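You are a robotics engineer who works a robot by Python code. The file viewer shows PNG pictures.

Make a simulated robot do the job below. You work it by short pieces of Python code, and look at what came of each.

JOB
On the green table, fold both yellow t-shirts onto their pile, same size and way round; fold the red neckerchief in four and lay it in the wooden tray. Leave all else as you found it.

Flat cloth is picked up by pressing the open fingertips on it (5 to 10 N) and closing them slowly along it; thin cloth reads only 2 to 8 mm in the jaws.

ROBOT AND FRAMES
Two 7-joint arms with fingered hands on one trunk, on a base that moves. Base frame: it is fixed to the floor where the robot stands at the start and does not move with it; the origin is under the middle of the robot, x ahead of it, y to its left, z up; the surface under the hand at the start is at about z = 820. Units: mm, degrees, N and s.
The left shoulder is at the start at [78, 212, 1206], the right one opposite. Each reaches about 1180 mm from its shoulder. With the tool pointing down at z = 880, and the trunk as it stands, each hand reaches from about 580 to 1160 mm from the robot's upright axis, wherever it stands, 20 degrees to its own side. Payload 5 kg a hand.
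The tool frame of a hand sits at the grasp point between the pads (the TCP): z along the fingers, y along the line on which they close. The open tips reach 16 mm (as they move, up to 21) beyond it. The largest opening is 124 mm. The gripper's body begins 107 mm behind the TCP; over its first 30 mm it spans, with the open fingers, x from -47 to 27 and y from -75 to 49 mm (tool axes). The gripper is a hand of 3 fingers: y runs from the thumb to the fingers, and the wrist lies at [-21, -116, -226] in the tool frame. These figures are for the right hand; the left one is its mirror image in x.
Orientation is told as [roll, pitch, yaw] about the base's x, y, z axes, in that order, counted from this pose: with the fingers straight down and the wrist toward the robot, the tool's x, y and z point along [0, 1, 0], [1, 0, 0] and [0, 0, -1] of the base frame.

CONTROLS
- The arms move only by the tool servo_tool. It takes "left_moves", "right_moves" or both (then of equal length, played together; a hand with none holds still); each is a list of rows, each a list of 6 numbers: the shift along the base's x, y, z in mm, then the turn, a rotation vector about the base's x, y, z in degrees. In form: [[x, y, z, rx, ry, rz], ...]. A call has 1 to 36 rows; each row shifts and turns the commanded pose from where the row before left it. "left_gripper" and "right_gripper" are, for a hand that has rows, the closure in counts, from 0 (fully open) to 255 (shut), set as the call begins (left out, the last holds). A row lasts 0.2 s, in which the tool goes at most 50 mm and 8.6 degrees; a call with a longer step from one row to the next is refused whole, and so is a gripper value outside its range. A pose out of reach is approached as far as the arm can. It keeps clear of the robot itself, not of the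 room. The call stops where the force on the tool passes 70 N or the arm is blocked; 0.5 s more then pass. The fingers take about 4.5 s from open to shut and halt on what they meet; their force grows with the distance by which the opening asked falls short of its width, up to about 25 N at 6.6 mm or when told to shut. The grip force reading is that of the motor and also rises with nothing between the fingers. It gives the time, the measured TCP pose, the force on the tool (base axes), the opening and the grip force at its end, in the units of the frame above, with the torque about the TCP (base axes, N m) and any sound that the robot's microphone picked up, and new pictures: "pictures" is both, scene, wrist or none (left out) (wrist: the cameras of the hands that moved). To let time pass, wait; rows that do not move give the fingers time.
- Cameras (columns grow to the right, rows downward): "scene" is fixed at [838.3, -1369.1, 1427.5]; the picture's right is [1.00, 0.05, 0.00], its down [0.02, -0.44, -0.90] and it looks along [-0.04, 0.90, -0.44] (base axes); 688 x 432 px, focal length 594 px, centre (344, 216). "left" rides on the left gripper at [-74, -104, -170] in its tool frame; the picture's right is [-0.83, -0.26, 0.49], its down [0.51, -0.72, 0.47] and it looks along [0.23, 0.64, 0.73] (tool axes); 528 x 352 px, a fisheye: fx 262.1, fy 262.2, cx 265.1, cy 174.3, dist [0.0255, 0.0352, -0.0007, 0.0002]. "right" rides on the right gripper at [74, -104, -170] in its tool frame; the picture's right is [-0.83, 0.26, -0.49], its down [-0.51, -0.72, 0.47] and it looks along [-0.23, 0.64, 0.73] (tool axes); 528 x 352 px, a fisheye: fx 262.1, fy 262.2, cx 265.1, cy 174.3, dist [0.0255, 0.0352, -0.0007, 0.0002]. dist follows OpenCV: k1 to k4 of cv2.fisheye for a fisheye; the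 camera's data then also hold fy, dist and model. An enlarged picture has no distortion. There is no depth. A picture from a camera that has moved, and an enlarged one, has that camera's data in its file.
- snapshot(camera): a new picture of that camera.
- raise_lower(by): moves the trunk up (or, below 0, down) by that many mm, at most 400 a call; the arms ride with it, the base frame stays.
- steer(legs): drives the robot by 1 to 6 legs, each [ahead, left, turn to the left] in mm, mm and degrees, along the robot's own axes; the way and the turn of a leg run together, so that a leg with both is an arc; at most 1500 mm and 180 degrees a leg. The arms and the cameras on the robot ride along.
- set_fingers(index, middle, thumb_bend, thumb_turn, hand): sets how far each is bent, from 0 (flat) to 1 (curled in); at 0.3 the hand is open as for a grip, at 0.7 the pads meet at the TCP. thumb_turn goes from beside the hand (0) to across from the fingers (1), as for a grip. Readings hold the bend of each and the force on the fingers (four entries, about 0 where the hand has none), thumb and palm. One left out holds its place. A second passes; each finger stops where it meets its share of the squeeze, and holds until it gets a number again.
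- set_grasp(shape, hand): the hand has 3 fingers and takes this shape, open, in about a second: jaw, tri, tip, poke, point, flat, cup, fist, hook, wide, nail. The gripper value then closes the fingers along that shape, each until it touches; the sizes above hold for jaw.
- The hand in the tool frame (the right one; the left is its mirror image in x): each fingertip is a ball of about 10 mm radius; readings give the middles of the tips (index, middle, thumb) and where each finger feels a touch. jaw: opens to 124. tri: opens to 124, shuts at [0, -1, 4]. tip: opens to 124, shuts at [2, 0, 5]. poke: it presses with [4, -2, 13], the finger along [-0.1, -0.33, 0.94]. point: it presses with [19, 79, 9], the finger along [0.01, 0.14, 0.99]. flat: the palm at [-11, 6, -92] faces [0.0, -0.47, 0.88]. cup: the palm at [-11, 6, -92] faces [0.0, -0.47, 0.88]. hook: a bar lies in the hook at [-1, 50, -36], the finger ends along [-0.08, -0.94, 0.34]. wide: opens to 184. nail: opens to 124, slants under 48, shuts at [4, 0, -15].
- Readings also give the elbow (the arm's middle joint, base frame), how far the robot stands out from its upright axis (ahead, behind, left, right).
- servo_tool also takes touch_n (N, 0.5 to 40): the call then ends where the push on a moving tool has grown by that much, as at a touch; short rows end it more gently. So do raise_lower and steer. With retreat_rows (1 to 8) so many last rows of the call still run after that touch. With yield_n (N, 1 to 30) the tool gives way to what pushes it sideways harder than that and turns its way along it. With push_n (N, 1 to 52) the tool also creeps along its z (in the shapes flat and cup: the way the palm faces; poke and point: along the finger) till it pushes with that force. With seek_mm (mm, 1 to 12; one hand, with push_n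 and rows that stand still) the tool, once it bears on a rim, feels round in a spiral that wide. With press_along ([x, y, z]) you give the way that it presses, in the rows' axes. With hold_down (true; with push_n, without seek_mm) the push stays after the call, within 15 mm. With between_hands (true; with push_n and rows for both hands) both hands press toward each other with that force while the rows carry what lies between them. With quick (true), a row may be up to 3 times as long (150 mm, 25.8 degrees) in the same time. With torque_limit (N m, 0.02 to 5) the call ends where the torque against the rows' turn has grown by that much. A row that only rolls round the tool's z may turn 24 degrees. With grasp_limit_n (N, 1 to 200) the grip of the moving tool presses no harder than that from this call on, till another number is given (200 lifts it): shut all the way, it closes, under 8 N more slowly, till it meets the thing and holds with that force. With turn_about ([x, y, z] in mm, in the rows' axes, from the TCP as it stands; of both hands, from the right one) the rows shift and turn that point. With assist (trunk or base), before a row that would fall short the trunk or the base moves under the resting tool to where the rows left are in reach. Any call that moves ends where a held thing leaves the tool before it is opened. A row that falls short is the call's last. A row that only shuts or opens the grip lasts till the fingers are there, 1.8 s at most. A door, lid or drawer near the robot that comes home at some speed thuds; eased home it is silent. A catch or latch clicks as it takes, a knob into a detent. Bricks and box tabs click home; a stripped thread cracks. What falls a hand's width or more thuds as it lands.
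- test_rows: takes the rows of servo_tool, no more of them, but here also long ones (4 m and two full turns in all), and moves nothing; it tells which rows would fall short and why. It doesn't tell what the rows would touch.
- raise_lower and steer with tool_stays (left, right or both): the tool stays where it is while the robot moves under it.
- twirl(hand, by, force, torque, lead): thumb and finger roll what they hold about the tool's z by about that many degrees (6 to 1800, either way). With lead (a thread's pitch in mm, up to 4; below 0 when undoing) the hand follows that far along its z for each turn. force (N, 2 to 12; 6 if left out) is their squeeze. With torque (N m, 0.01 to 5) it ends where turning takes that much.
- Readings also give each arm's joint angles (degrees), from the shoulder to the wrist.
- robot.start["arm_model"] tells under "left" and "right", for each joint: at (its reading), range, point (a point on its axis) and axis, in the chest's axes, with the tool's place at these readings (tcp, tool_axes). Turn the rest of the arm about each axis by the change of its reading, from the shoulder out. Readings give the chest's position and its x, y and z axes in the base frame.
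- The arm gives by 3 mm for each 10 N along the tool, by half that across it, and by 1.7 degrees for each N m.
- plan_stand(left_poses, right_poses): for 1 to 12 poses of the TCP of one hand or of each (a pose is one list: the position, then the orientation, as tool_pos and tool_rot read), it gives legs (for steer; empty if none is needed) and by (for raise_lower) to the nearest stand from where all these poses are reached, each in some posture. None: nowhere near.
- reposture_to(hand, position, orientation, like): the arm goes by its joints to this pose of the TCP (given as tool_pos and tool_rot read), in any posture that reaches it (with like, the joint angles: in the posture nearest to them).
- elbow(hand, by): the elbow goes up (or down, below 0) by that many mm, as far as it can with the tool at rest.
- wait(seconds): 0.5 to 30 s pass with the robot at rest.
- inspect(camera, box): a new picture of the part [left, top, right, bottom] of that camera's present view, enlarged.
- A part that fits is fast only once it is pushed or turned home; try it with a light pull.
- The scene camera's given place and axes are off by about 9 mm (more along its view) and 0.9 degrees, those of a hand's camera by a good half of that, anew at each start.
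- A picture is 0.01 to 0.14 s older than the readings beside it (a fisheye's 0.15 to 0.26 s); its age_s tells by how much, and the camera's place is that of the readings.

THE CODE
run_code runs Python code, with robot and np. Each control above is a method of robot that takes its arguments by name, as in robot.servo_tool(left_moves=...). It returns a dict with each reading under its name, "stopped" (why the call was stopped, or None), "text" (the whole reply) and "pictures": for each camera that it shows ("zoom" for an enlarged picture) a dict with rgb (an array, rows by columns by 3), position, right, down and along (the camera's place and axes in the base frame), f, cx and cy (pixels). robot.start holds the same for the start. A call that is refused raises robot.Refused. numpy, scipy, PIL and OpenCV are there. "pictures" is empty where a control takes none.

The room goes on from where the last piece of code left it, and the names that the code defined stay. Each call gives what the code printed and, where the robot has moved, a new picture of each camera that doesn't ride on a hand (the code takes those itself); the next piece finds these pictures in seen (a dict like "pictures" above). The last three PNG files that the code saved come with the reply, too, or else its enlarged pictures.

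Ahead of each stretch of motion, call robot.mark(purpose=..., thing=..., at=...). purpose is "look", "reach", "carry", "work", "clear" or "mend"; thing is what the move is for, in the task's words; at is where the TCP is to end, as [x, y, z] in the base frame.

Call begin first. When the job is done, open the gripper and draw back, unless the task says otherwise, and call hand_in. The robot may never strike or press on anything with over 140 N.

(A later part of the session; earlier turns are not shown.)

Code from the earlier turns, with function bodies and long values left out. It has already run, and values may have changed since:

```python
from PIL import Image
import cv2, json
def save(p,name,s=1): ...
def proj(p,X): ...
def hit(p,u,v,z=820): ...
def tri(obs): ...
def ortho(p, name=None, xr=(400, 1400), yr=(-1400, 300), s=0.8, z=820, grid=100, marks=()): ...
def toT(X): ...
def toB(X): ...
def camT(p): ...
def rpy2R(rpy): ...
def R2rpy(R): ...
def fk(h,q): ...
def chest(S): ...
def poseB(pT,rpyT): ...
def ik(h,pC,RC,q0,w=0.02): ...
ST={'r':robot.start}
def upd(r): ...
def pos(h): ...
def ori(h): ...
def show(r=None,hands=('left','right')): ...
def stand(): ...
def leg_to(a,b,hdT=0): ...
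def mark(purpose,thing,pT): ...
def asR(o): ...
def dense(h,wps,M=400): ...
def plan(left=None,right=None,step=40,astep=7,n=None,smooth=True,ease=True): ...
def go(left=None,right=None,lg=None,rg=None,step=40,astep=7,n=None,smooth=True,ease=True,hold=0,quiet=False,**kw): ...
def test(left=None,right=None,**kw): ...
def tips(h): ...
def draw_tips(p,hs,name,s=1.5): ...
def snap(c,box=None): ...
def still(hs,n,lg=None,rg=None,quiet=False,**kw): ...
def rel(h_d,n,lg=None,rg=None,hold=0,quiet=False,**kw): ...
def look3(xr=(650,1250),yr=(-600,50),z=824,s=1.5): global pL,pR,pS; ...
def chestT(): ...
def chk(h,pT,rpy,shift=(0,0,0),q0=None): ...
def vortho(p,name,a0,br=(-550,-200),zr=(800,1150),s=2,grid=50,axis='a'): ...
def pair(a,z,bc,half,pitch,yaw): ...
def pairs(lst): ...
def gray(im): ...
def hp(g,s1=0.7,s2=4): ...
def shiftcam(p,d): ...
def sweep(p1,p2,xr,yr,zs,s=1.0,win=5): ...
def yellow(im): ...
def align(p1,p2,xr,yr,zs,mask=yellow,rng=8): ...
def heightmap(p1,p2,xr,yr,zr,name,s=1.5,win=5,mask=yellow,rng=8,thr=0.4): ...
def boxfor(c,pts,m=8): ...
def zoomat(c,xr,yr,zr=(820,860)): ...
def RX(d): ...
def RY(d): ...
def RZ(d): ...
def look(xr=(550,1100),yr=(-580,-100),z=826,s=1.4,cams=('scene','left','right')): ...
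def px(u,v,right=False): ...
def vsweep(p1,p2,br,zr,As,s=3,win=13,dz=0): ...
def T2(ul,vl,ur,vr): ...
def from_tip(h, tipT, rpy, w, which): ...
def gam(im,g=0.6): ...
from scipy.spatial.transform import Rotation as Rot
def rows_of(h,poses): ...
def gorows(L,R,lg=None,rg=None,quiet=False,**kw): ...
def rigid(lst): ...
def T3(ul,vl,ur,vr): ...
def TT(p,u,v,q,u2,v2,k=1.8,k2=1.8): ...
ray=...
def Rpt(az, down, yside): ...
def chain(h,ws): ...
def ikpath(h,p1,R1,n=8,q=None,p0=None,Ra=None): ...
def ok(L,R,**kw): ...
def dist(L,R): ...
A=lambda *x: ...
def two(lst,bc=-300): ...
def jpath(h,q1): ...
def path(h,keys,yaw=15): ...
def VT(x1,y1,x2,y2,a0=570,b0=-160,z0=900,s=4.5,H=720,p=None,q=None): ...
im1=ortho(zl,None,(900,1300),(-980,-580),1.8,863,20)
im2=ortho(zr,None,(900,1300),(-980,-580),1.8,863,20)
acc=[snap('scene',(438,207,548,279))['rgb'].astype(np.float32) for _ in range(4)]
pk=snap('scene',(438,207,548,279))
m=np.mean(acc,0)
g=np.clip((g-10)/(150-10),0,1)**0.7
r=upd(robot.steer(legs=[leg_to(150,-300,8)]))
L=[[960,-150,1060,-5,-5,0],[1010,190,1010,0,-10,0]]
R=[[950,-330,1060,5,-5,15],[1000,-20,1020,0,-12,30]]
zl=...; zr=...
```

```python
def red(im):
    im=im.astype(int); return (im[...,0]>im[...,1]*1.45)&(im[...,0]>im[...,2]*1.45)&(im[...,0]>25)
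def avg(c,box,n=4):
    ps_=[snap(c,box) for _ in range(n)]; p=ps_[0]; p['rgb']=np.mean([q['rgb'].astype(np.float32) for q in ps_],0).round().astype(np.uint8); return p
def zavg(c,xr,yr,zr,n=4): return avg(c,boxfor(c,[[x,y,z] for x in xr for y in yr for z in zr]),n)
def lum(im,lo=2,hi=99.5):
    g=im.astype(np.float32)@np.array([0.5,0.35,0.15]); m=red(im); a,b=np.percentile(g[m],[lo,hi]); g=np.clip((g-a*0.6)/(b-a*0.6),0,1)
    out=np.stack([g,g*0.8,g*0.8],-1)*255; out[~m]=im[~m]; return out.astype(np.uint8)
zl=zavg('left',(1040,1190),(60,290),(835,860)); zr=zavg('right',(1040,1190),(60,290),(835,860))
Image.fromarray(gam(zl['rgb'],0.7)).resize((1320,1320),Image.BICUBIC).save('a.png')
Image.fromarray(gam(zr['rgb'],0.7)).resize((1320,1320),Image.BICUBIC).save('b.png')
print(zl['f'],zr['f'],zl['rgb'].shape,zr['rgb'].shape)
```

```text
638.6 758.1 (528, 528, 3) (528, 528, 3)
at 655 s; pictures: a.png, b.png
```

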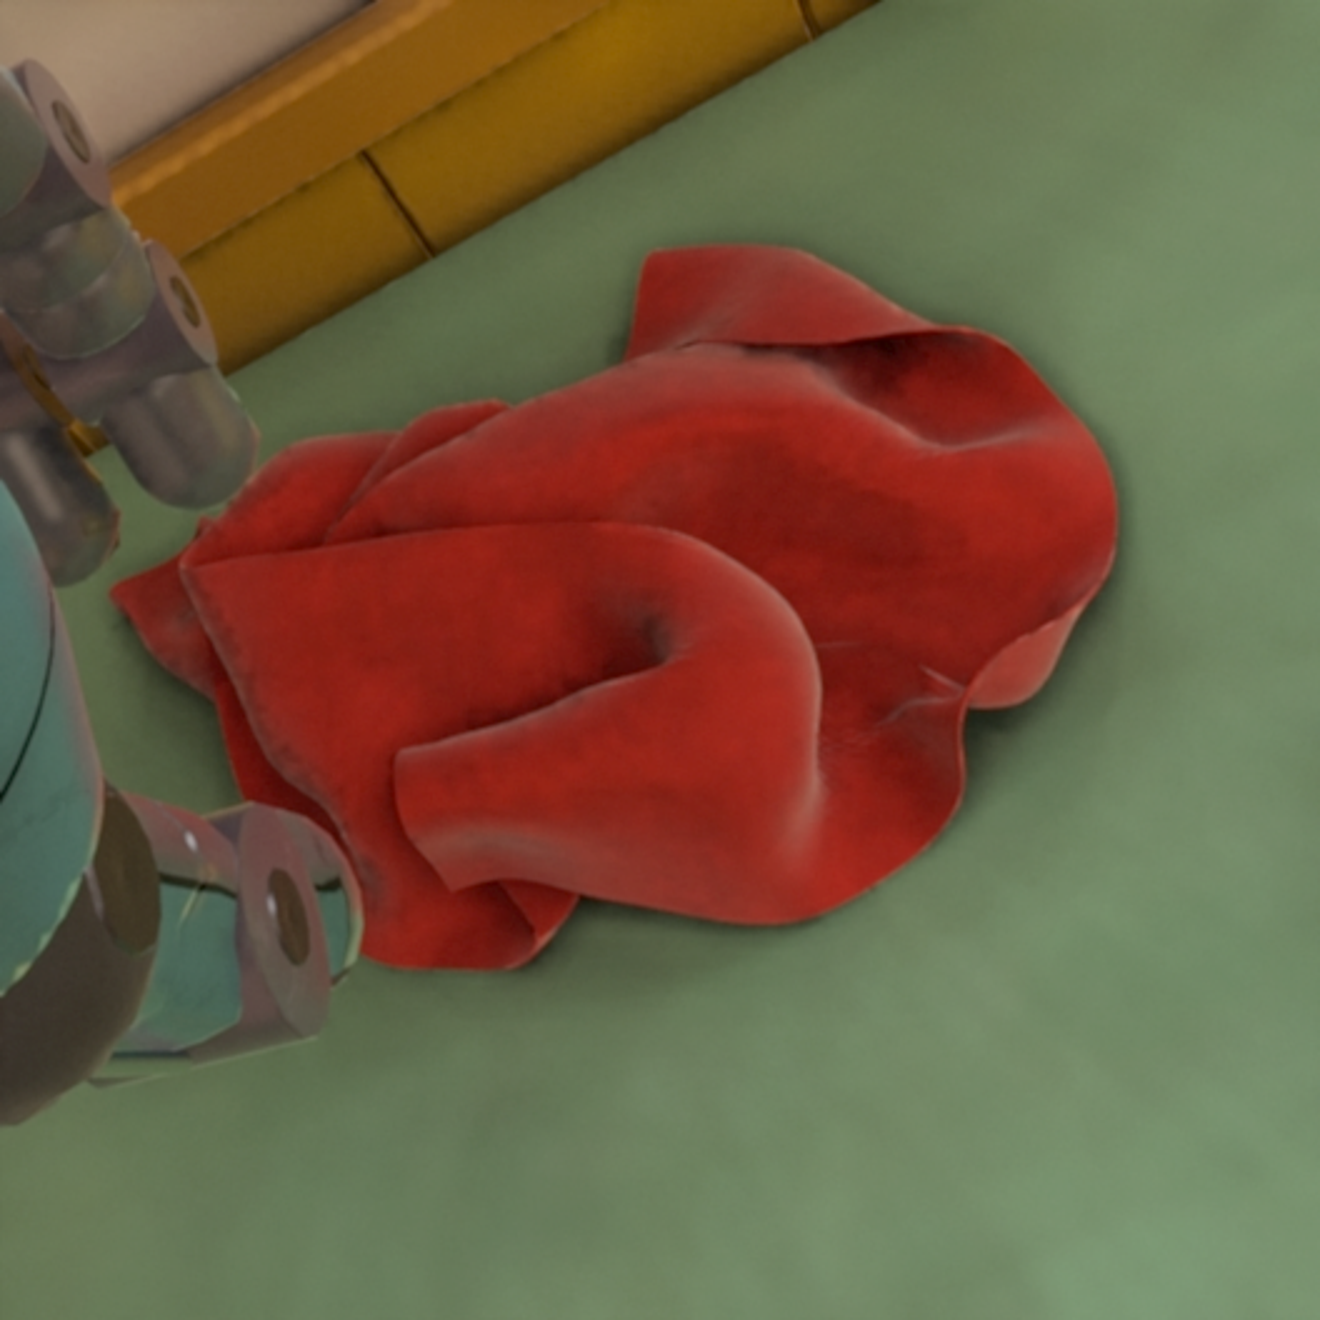

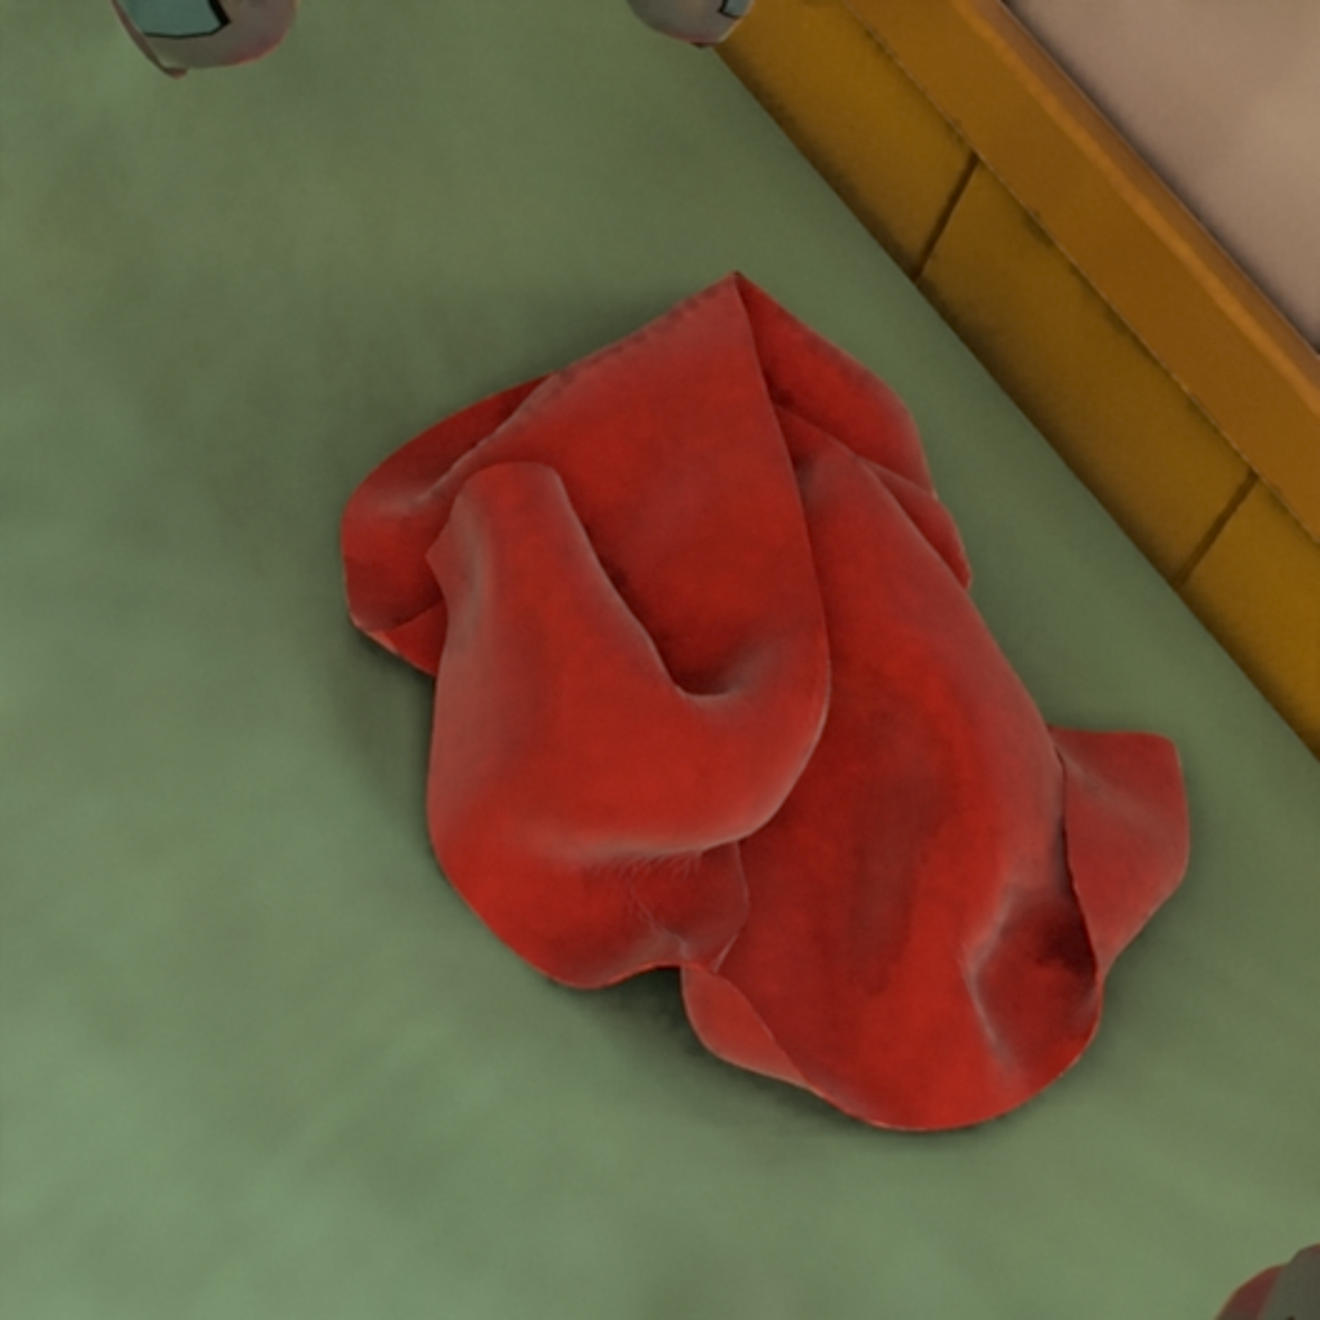

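```python
K=2.5
for nme,v in dict(c1=(455,888,428,555),c1top=(398,752,553,468),peak=(185,565,737,272),notch=(965,700,690,968),lobe=(650,252,1172,742),lobe2=(800,250,1187,865),cross=(690,347,1062,760),dimple=(660,660,690,692),low=(520,966,352,620)).items():
    print(nme,*TT(zl,v[0],v[1],zr,v[2],v[3],K,K))
def mark_on(p,pts,k=1,name='a.png',g=0.6):
    im=cv2.resize(gam(p['rgb'],g),None,fx=k,fy=k,interpolation=cv2.INTER_CUBIC)
    for i,X in enumerate(pts):
        u=proj(p,np.array(X,float))*k; cv2.circle(im,(int(u[0]),int(u[1])),5,(0,255,255),2); cv2.putText(im,str(i),(int(u[0])+6,int(u[1])),0,0.6,(255,255,255),2)
    if name: Image.fromarray(im).save(name)
    return im
pk=avg('scene',(438,207,548,279))
pts=[TT(zl,v[0],v[1],zr,v[2],v[3],K,K)[0] for v in [(455,888,428,555),(398,752,553,468),(185,565,737,272),(965,700,690,968),(650,252,1172,742),(690,347,1062,760)]]
mark_on(pk,pts,2)
z1=zavg('left',(1010,1090),(160,270),(825,890)); z2=zavg('right',(1010,1090),(160,270),(825,890))
Image.fromarray(gam(np.hstack([z1['rgb'],z2['rgb']]),0.6)).resize((1900,950),Image.BICUBIC).save('b.png')
```

```text
c1 [1072.  222.  820.] [3.6, 3.6]
c1top [1092.  215.  850.] [3.0, 3.0]
peak [1160.  250.  868.] [2.5, 2.5]
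notch [1055.  100.  829.] [4.4, 4.4]
lobe [1219.  105.  824.] [3.2, 3.2]
lobe2 [1191.   71.  825.] [3.8, 3.8]
cross [1175.  109.  831.] [3.6, 3.6]
dimple [1084.  151.  848.] [3.8, 3.8]
low [1053.  215.  812.] [3.7, 3.7]
at 655 s; pictures: a.png, b.png
```

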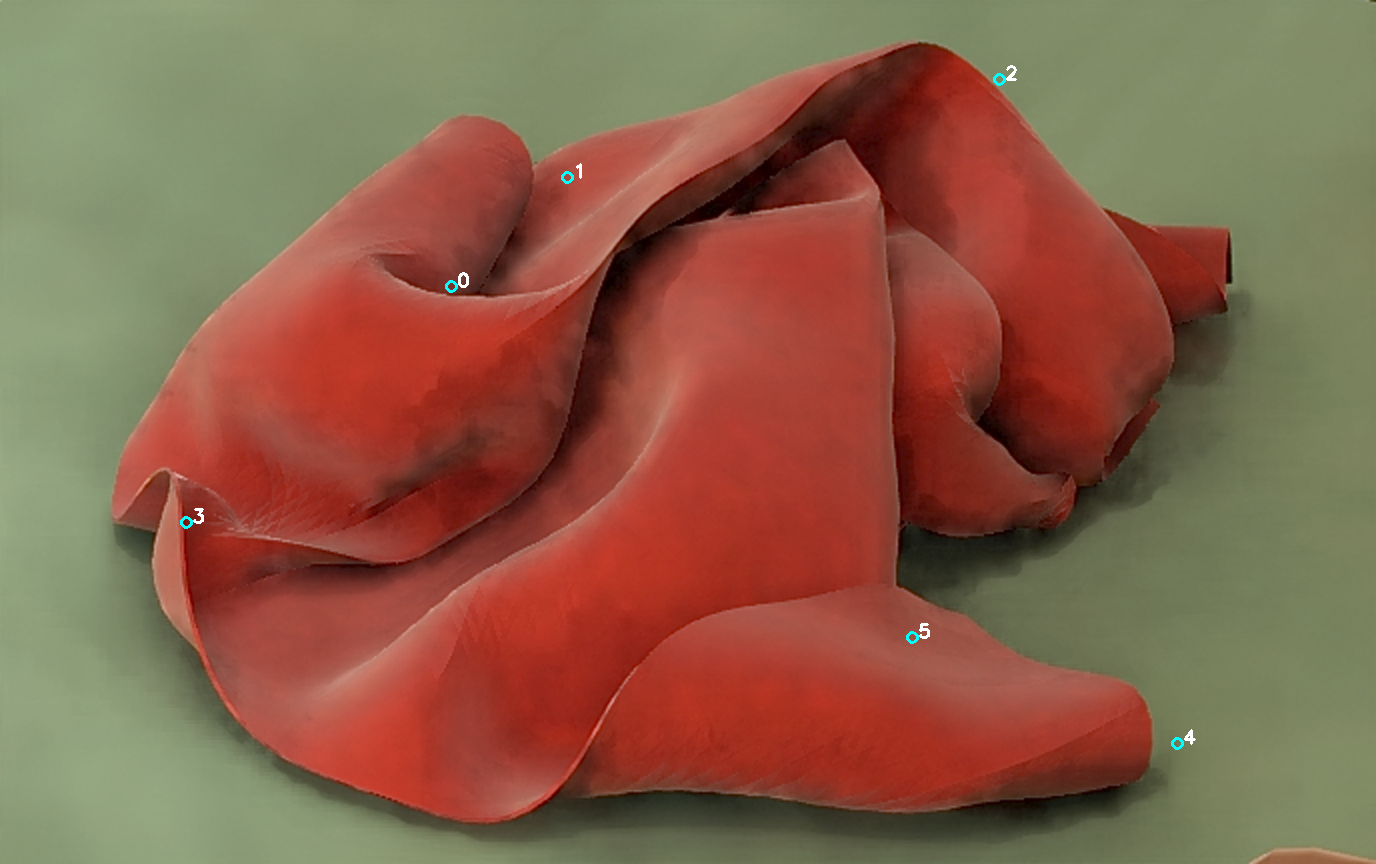

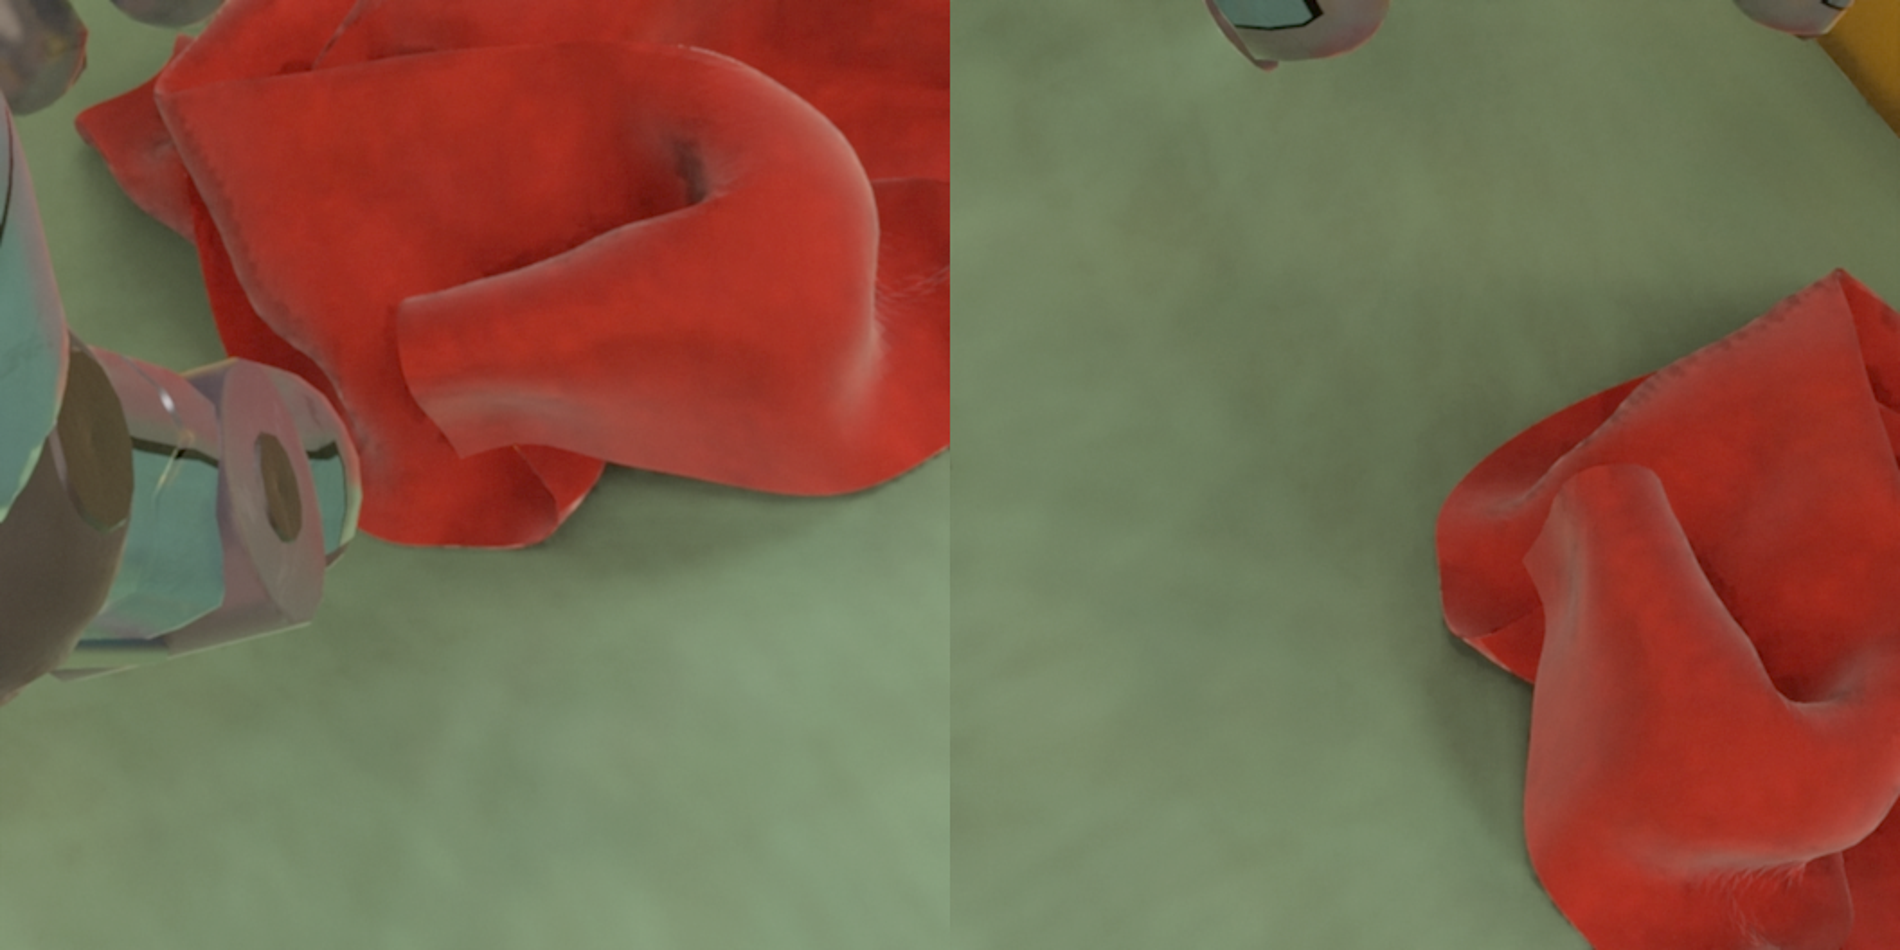

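```python
from scipy.optimize import least_squares
obs=dict(peak=((915,42),(185,565),(737,272)),notch=((165,468),(965,700),(690,968)),cross=((890,587),(690,347),(1062,760)),lobe=((1132,686),(650,252),(1172,742)),dimple=((372,262),(660,655),(690,690)))
for k,(s_,l_,r_) in obs.items():
    print(k,*TT(pk,*s_,zl,*l_,2,K),*TT(pk,*s_,zr,*r_,2,K))
def rotcam(p,rv,dp=(0,0,0)):
    q=dict(p); M=Rot.from_rotvec(np.array(rv,float),degrees=True).as_matrix()
    for k in ('right','down','along'): q[k]=M@np.asarray(p[k])
    q['position']=np.asarray(p['position'])+np.array(dp); return q
def res(x):
    cl=rotcam(zl,x[0:3],x[3:6]); cr=rotcam(zr,x[6:9],x[9:12]); cs=rotcam(pk,(0,0,0),x[12:15]); out=[]
    for k,(s_,l_,r_) in obs.items():
        O=[(cs,s_[0]/2,s_[1]/2),(cl,l_[0]/K,l_[1]/K),(cr,r_[0]/K,r_[1]/K)]; X,_=tri(O)
        for p,u,v in O: out+=list(np.cross(X-p['position'],ray(p,u,v))/1.2)
    return np.r_[out,x[0:3]/0.5,x[3:6]/3,x[6:9]/0.5,x[9:12]/3,x[12:15]/4]
sol=least_squares(res,np.zeros(15)); x=sol.x; print(x.round(2),sol.cost)
cl=rotcam(zl,x[0:3],x[3:6]); cr=rotcam(zr,x[6:9],x[9:12])
for nme,v in dict(c1=(455,888,428,555),c1top=(398,752,553,468),peak=(185,565,737,272),notch=(965,700,690,968),lobe=(650,252,1172,742),lobe2=(800,250,1187,865),cross=(690,347,1062,760),dimple=(660,660,690,692),low=(520,966,352,620)).items():
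    print(nme,*TT(cl,v[0],v[1],cr,v[2],v[3],K,K))
```

```text
peak [1146.  245.  876.] [2.0, 2.0] [1147.  237.  881.] [2.4, 2.4]
notch [1049.  102.  836.] [1.5, 1.5] [1052.   95.  842.] [0.4, 0.4]
cross [1168.  111.  836.] [2.4, 2.4] [1170.  106.  841.] [0.4, 0.4]
lobe [1210.  106.  831.] [1.3, 1.3] [1211.  100.  835.] [0.1, 0.1]
dimple [1072.  150.  860.] [0.7, 0.7] [1074.  141.  865.] [1.4, 1.4]
[-0.55 -0.36  0.52  2.07 -1.84 -1.03 -0.01  0.06  0.28 -1.58  1.81 -0.2
 -0.87  0.05  2.19] 8.67596273441095
c1 [1063.  214.  834.] [0.2, 0.2]
c1top [1082.  208.  863.] [0.2, 0.2]
peak [1146.  242.  881.] [0.2, 0.2]
notch [1050.   98.  840.] [0.6, 0.6]
lobe [1208.  104.  835.] [0.3, 0.3]
lobe2 [1182.   71.  835.] [0.2, 0.2]
cross [1165.  108.  842.] [0.2, 0.2]
dimple [1076.  147.  859.] [0.4, 0.4]
low [1045.  208.  826.] [0.2, 0.2]
at 655 s; pictures: none, as the robot has not moved
```

```python
cs=rotcam(pk,(0,0,0),x[12:15])
def hitb(p,u,v,b):
    d=ray(p,u,v); o=np.asarray(p['position']); return o+d*(b-o[1])/d[1]
for uv in [(430,138),(465,115),(500,122),(525,145),(533,175),(520,225),(492,280)]: print('scene',uv,hitb(cs,uv[0]/2,uv[1]/2,209).round())
for uv in [(455,888),(430,860),(405,825),(395,785),(400,750),(500,880),(580,897),(500,722),(600,688)]: print('left',uv,hitb(cl,uv[0]/K,uv[1]/K,210).round(),hit(cl,uv[0]/K,uv[1]/K,835).round(),hit(cl,uv[0]/K,uv[1]/K,862).round())
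for uv in [(428,555),(450,515),(470,478),(510,462),(553,468)]: print('right',uv,hitb(cr,uv[0]/K,uv[1]/K,210).round())
def fixp(p,c):
    return rotcam(p,x[0:3],x[3:6]) if c=='l' else rotcam(p,x[6:9],x[9:12])
Hf,_=heightmap(fixp(zl,'l'),fixp(zr,'r'),(1020,1230),(20,300),(815,895),'a.png',s=3,win=7,mask=red,rng=1,thr=0.3)
```

```text
scene (430, 138) [1067.  209.  858.]
scene (465, 115) [1073.  209.  864.]
scene (500, 122) [1079.  209.  863.]
scene (525, 145) [1084.  209.  860.]
scene (533, 175) [1086.  209.  854.]
scene (520, 225) [1085.  209.  844.]
scene (492, 280) [1081.  209.  832.]
left (455, 888) [1056.  210.  847.] [1063.  214.  835.] [1048.  205.  862.]
left (430, 860) [1058.  210.  858.] [1071.  217.  835.] [1056.  209.  862.]
left (405, 825) [1062.  210.  868.] [1082.  221.  835.] [1066.  212.  862.]
left (395, 785) [1073.  210.  867.] [1093.  220.  835.] [1076.  211.  862.]
left (400, 750) [1087.  210.  856.] [1101.  217.  835.] [1083.  208.  862.]
left (500, 880) [1074.  210.  810.] [1060.  203.  835.] [1045.  196.  862.]
left (580, 897) [1100.  210.  735.] [1049.  187.  835.] [1035.  181.  862.]
left (500, 722) [1150.  210.  753.] [1096.  191.  835.] [1078.  184.  862.]
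left (600, 688) [1274.  210.  555.] [1092.  165.  835.] [1075.  161.  862.]
right (428, 555) [1060.  210.  839.]
right (450, 515) [1062.  210.  852.]
right (470, 478) [1064.  210.  862.]
right (510, 462) [1072.  210.  865.]
right (553, 468) [1083.  210.  861.]
align 0.7573445 -1.0
at 655 s; pictures: a.png
```

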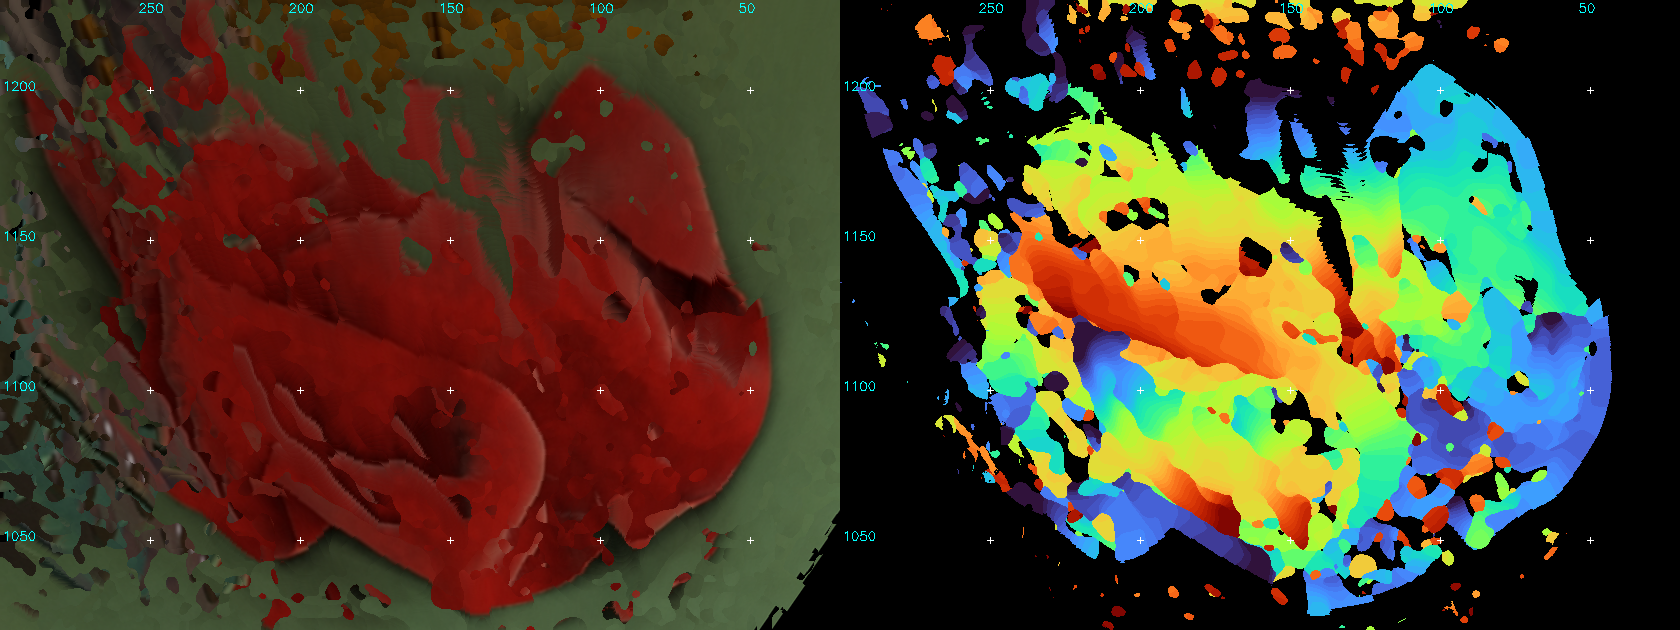

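```python
L=[[1060,200,930,0,-10,-13],[1070,202,882,0,-10,-15]]
if ok(L,None):
    mark('reach','red neckerchief',[1070,202,859])
    go(L,None,lg=184,step=25)
    print(tips('left'))
    ps=avg('scene',(438,190,548,262),2); z2=fixp(zavg('right',(1020,1120),(160,250),(825,900),2),'r'); z1=fixp(zavg('left',(1020,1120),(160,250),(825,900),2),'l')
    tp=list(tips('left'))
    mark_on(rotcam(ps,(0,0,0),x[12:15]),tp,1.6,'a.png')
    Image.fromarray(np.hstack([mark_on(z1,tp,1.6,None),mark_on(z2,tp,1.6,None)])).save('b.png')
```

```text
t 657.4 stopped: None
  left [1069.7  202.1  881.9] [  0.4 -10.1 -14.8] F [-0.3 -0.4  0.2] w 35.5 gf 0.1 ff [0.0, 0.1, 0.0, 0.1, 0.0, 0.1] q [ 94.  42. -82.  54.  96. -32. -19.] el [ 494.  257. 1178.]
[[1092.8  187.7  880.6]
 [1100.1  210.7  882. ]
 [1043.3  208.2  873.9]]
at 657 s; pictures: scene, a.png, b.png
```

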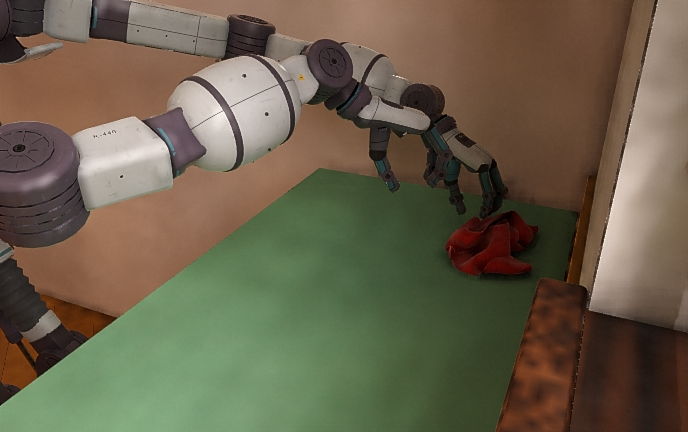

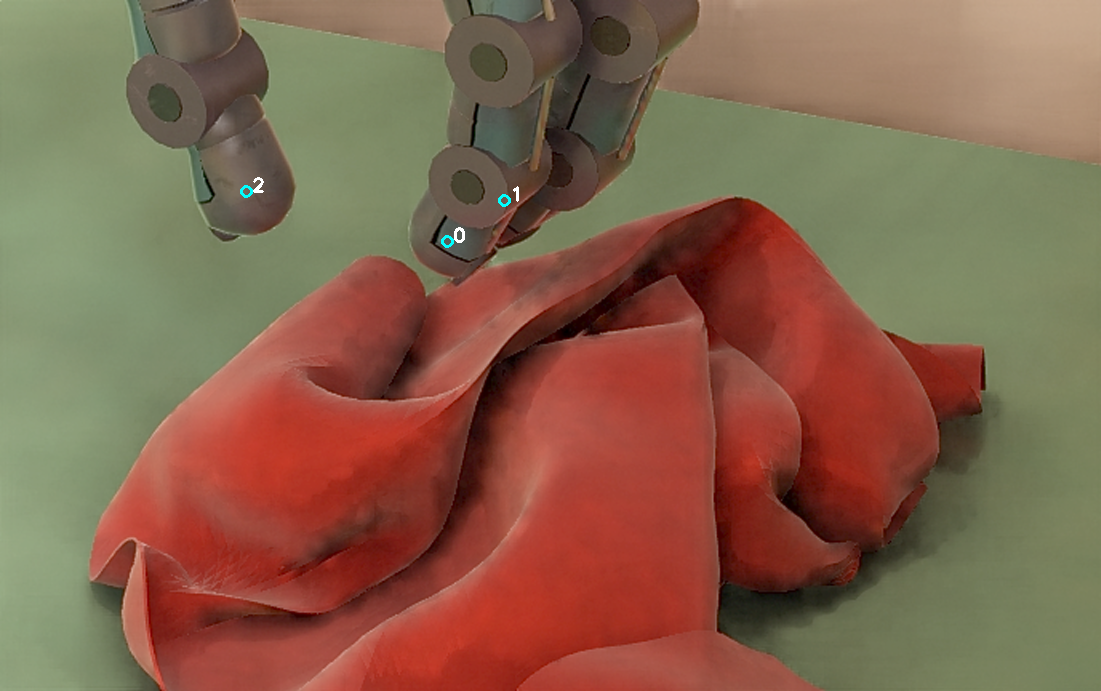

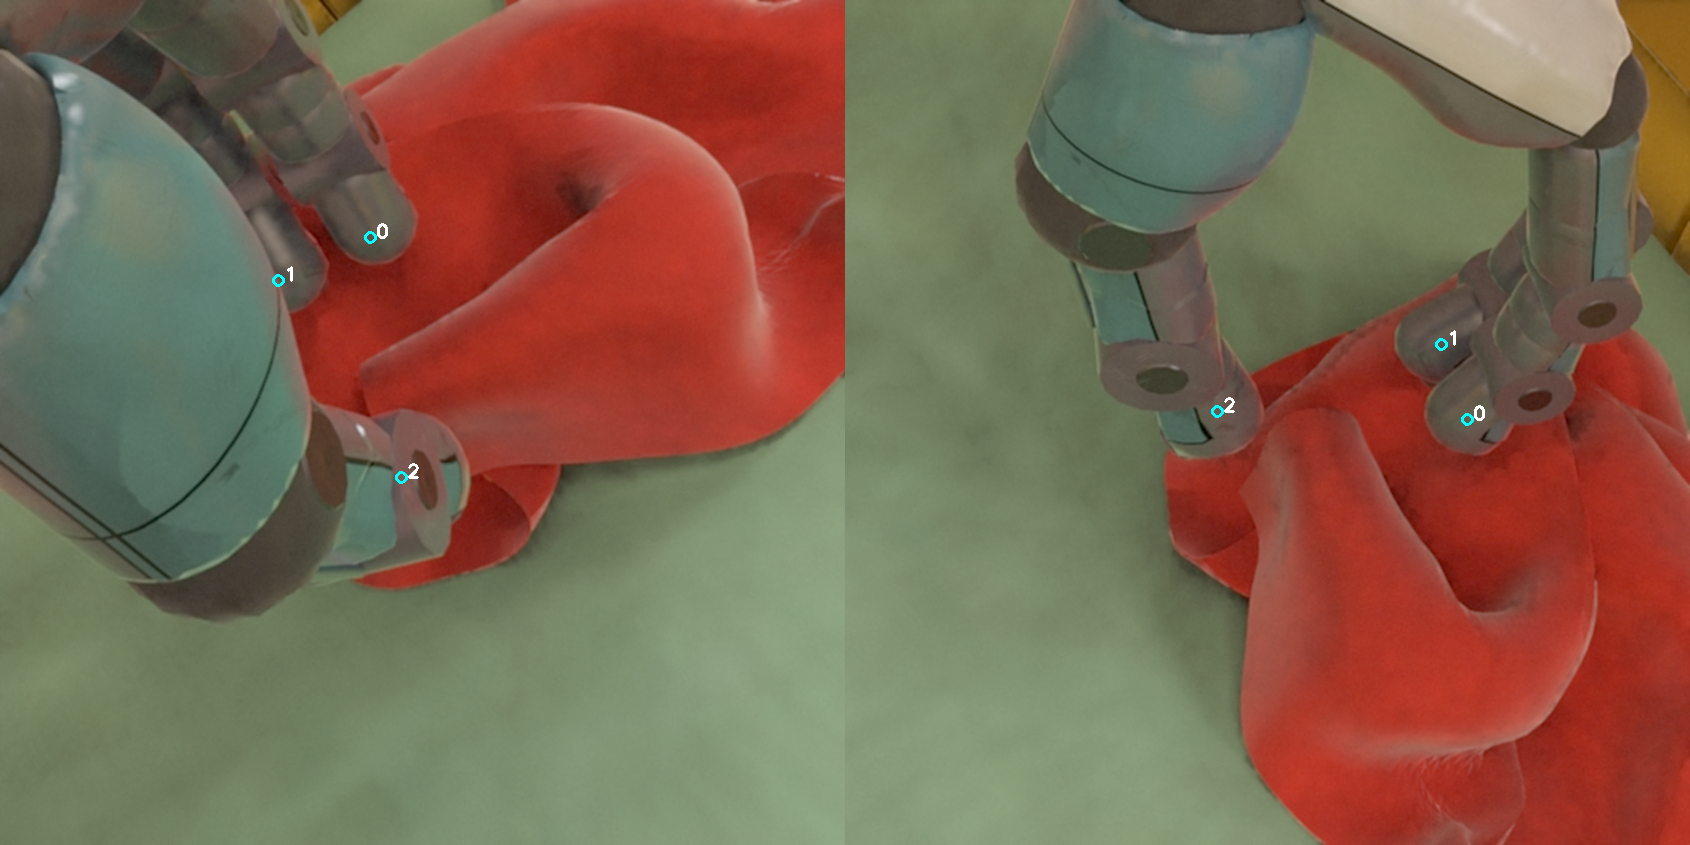

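```python
mark('reach','red neckerchief',[1069,199,860])
go([[1069,199,860,0,-10,-15]],None,step=10,quiet=True)
still(['left'],7,lg=255,grasp_limit_n=16)
z2=fixp(zavg('right',(1020,1120),(160,250),(825,900),2),'r'); ps=avg('scene',(438,190,548,262),2)
Image.fromarray(np.hstack([gam(ps['rgb'],0.6),cv2.resize(gam(z2['rgb'],0.6),(432,432))])).resize((1792,691),Image.BICUBIC).save('a.png')
```

```text
t 662.6 stopped: None
  left [1069.   199.5  859.7] [ -0.3 -10.1 -15.2] F [-0.4 -0.5  0. ] w 0.0 gf 16.0 ff [0.0, 0.0, 0.1, 0.0, 0.0, 0.0] q [ 92.  41. -81.  52.  98. -32. -23.] el [ 496.  249. 1164.]
at 663 s; pictures: scene, a.png
```

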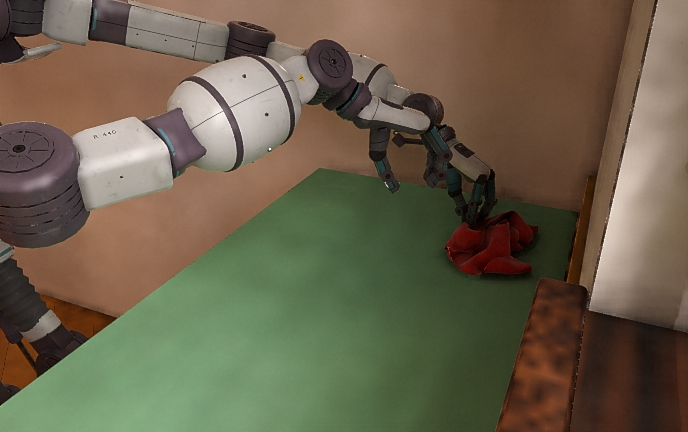

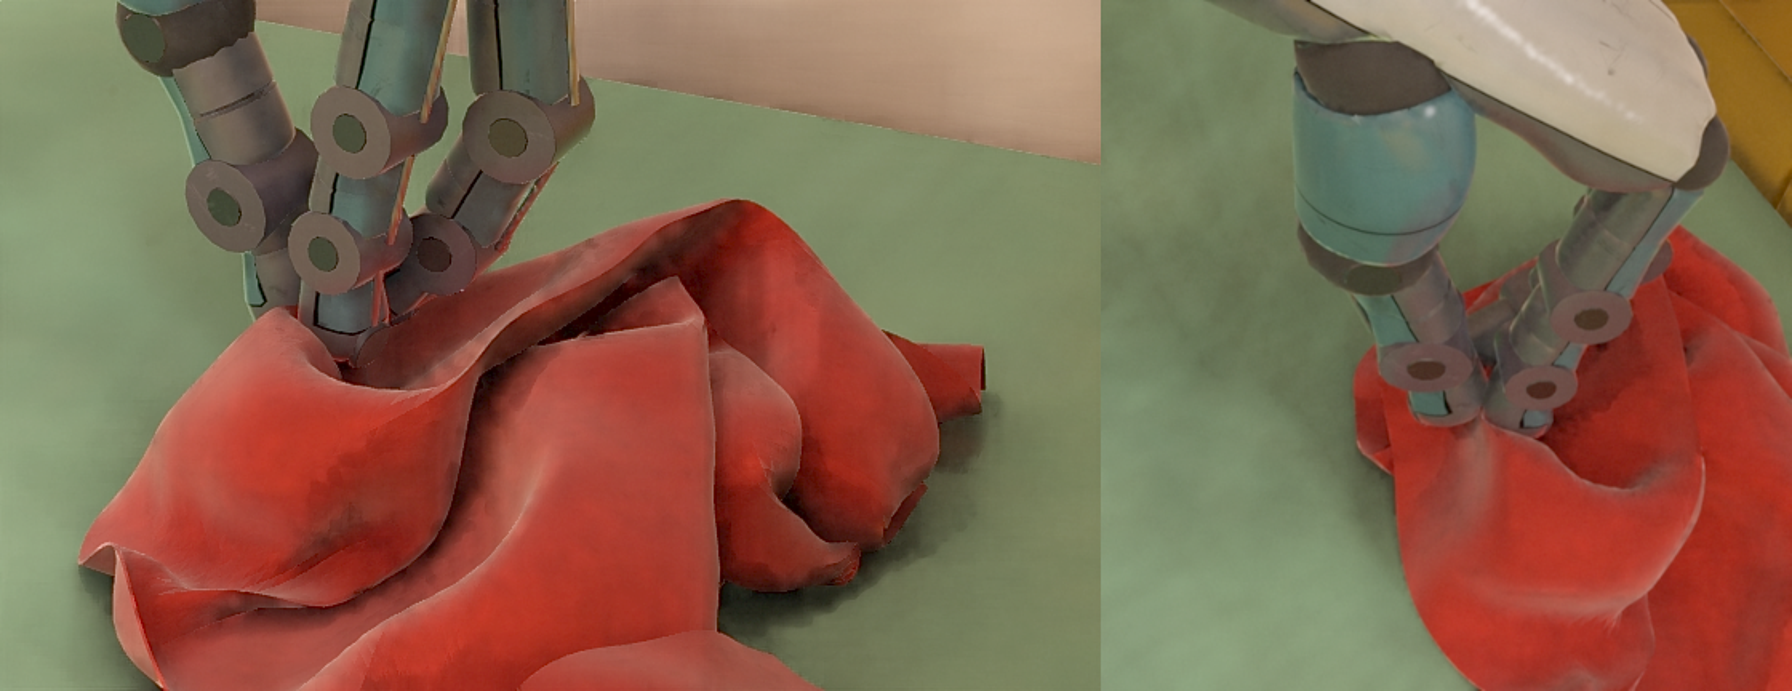

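```python
L=[[1050,170,1000,0,-15,-15],[970,30,1220,0,-28,-12],[880,-150,1390,0,-40,-8]]
R=[(A(940,-200,1040),rpy2R([20,-10,20])),(A(880,-370,1040),rpy2R([45,-5,8])),(A(860,-450,1020),Rpt(90,25,-1))]
if ok(L,R):
    mark('carry','red neckerchief',L[-1][:3])
    go(L,R,step=32,hold=5)
    ps=zavg('scene',(760,1000),(-300,0),(820,1330),2); 
    z2=zavg('right',(800,960),(-250,-50),(820,1300),2); z1=zavg('left',(780,980),(-250,-50),(820,1300),2)
    Image.fromarray(gam(ps['rgb'],0.6)).resize((1720,1080),Image.BICUBIC).save('a.png')
    Image.fromarray(gam(np.hstack([z1['rgb'],z2['rgb']]),0.7)).resize((1900,950),Image.BICUBIC).save('b.png')
```

```text
t 669.1 stopped: None
  left [ 879.4 -149.7 1390.3] [  0.1 -40.   -7.9] F [-1.  -0.4 -0.8] w 0.0 gf 15.8 ff [0.1, 0.1, 0.0, 0.1, 0.0, 0.0] q [120.  47. -72. 121.  39. -68.  66.] el [ 476.  286. 1352.]
  right [ 860.1 -449.7 1020.8] [64.8 -0.2  0.1] F [ 0.4 -0.5  0. ] w 43.0 gf 0.1 ff [0.0, 0.0, 0.0, 0.0, 0.0, 0.0] q [ 51.  73. -45. 113. 100. -15.  43.] el [ 400. -934. 1160.]
at 674 s; pictures: scene, a.png, b.png
```

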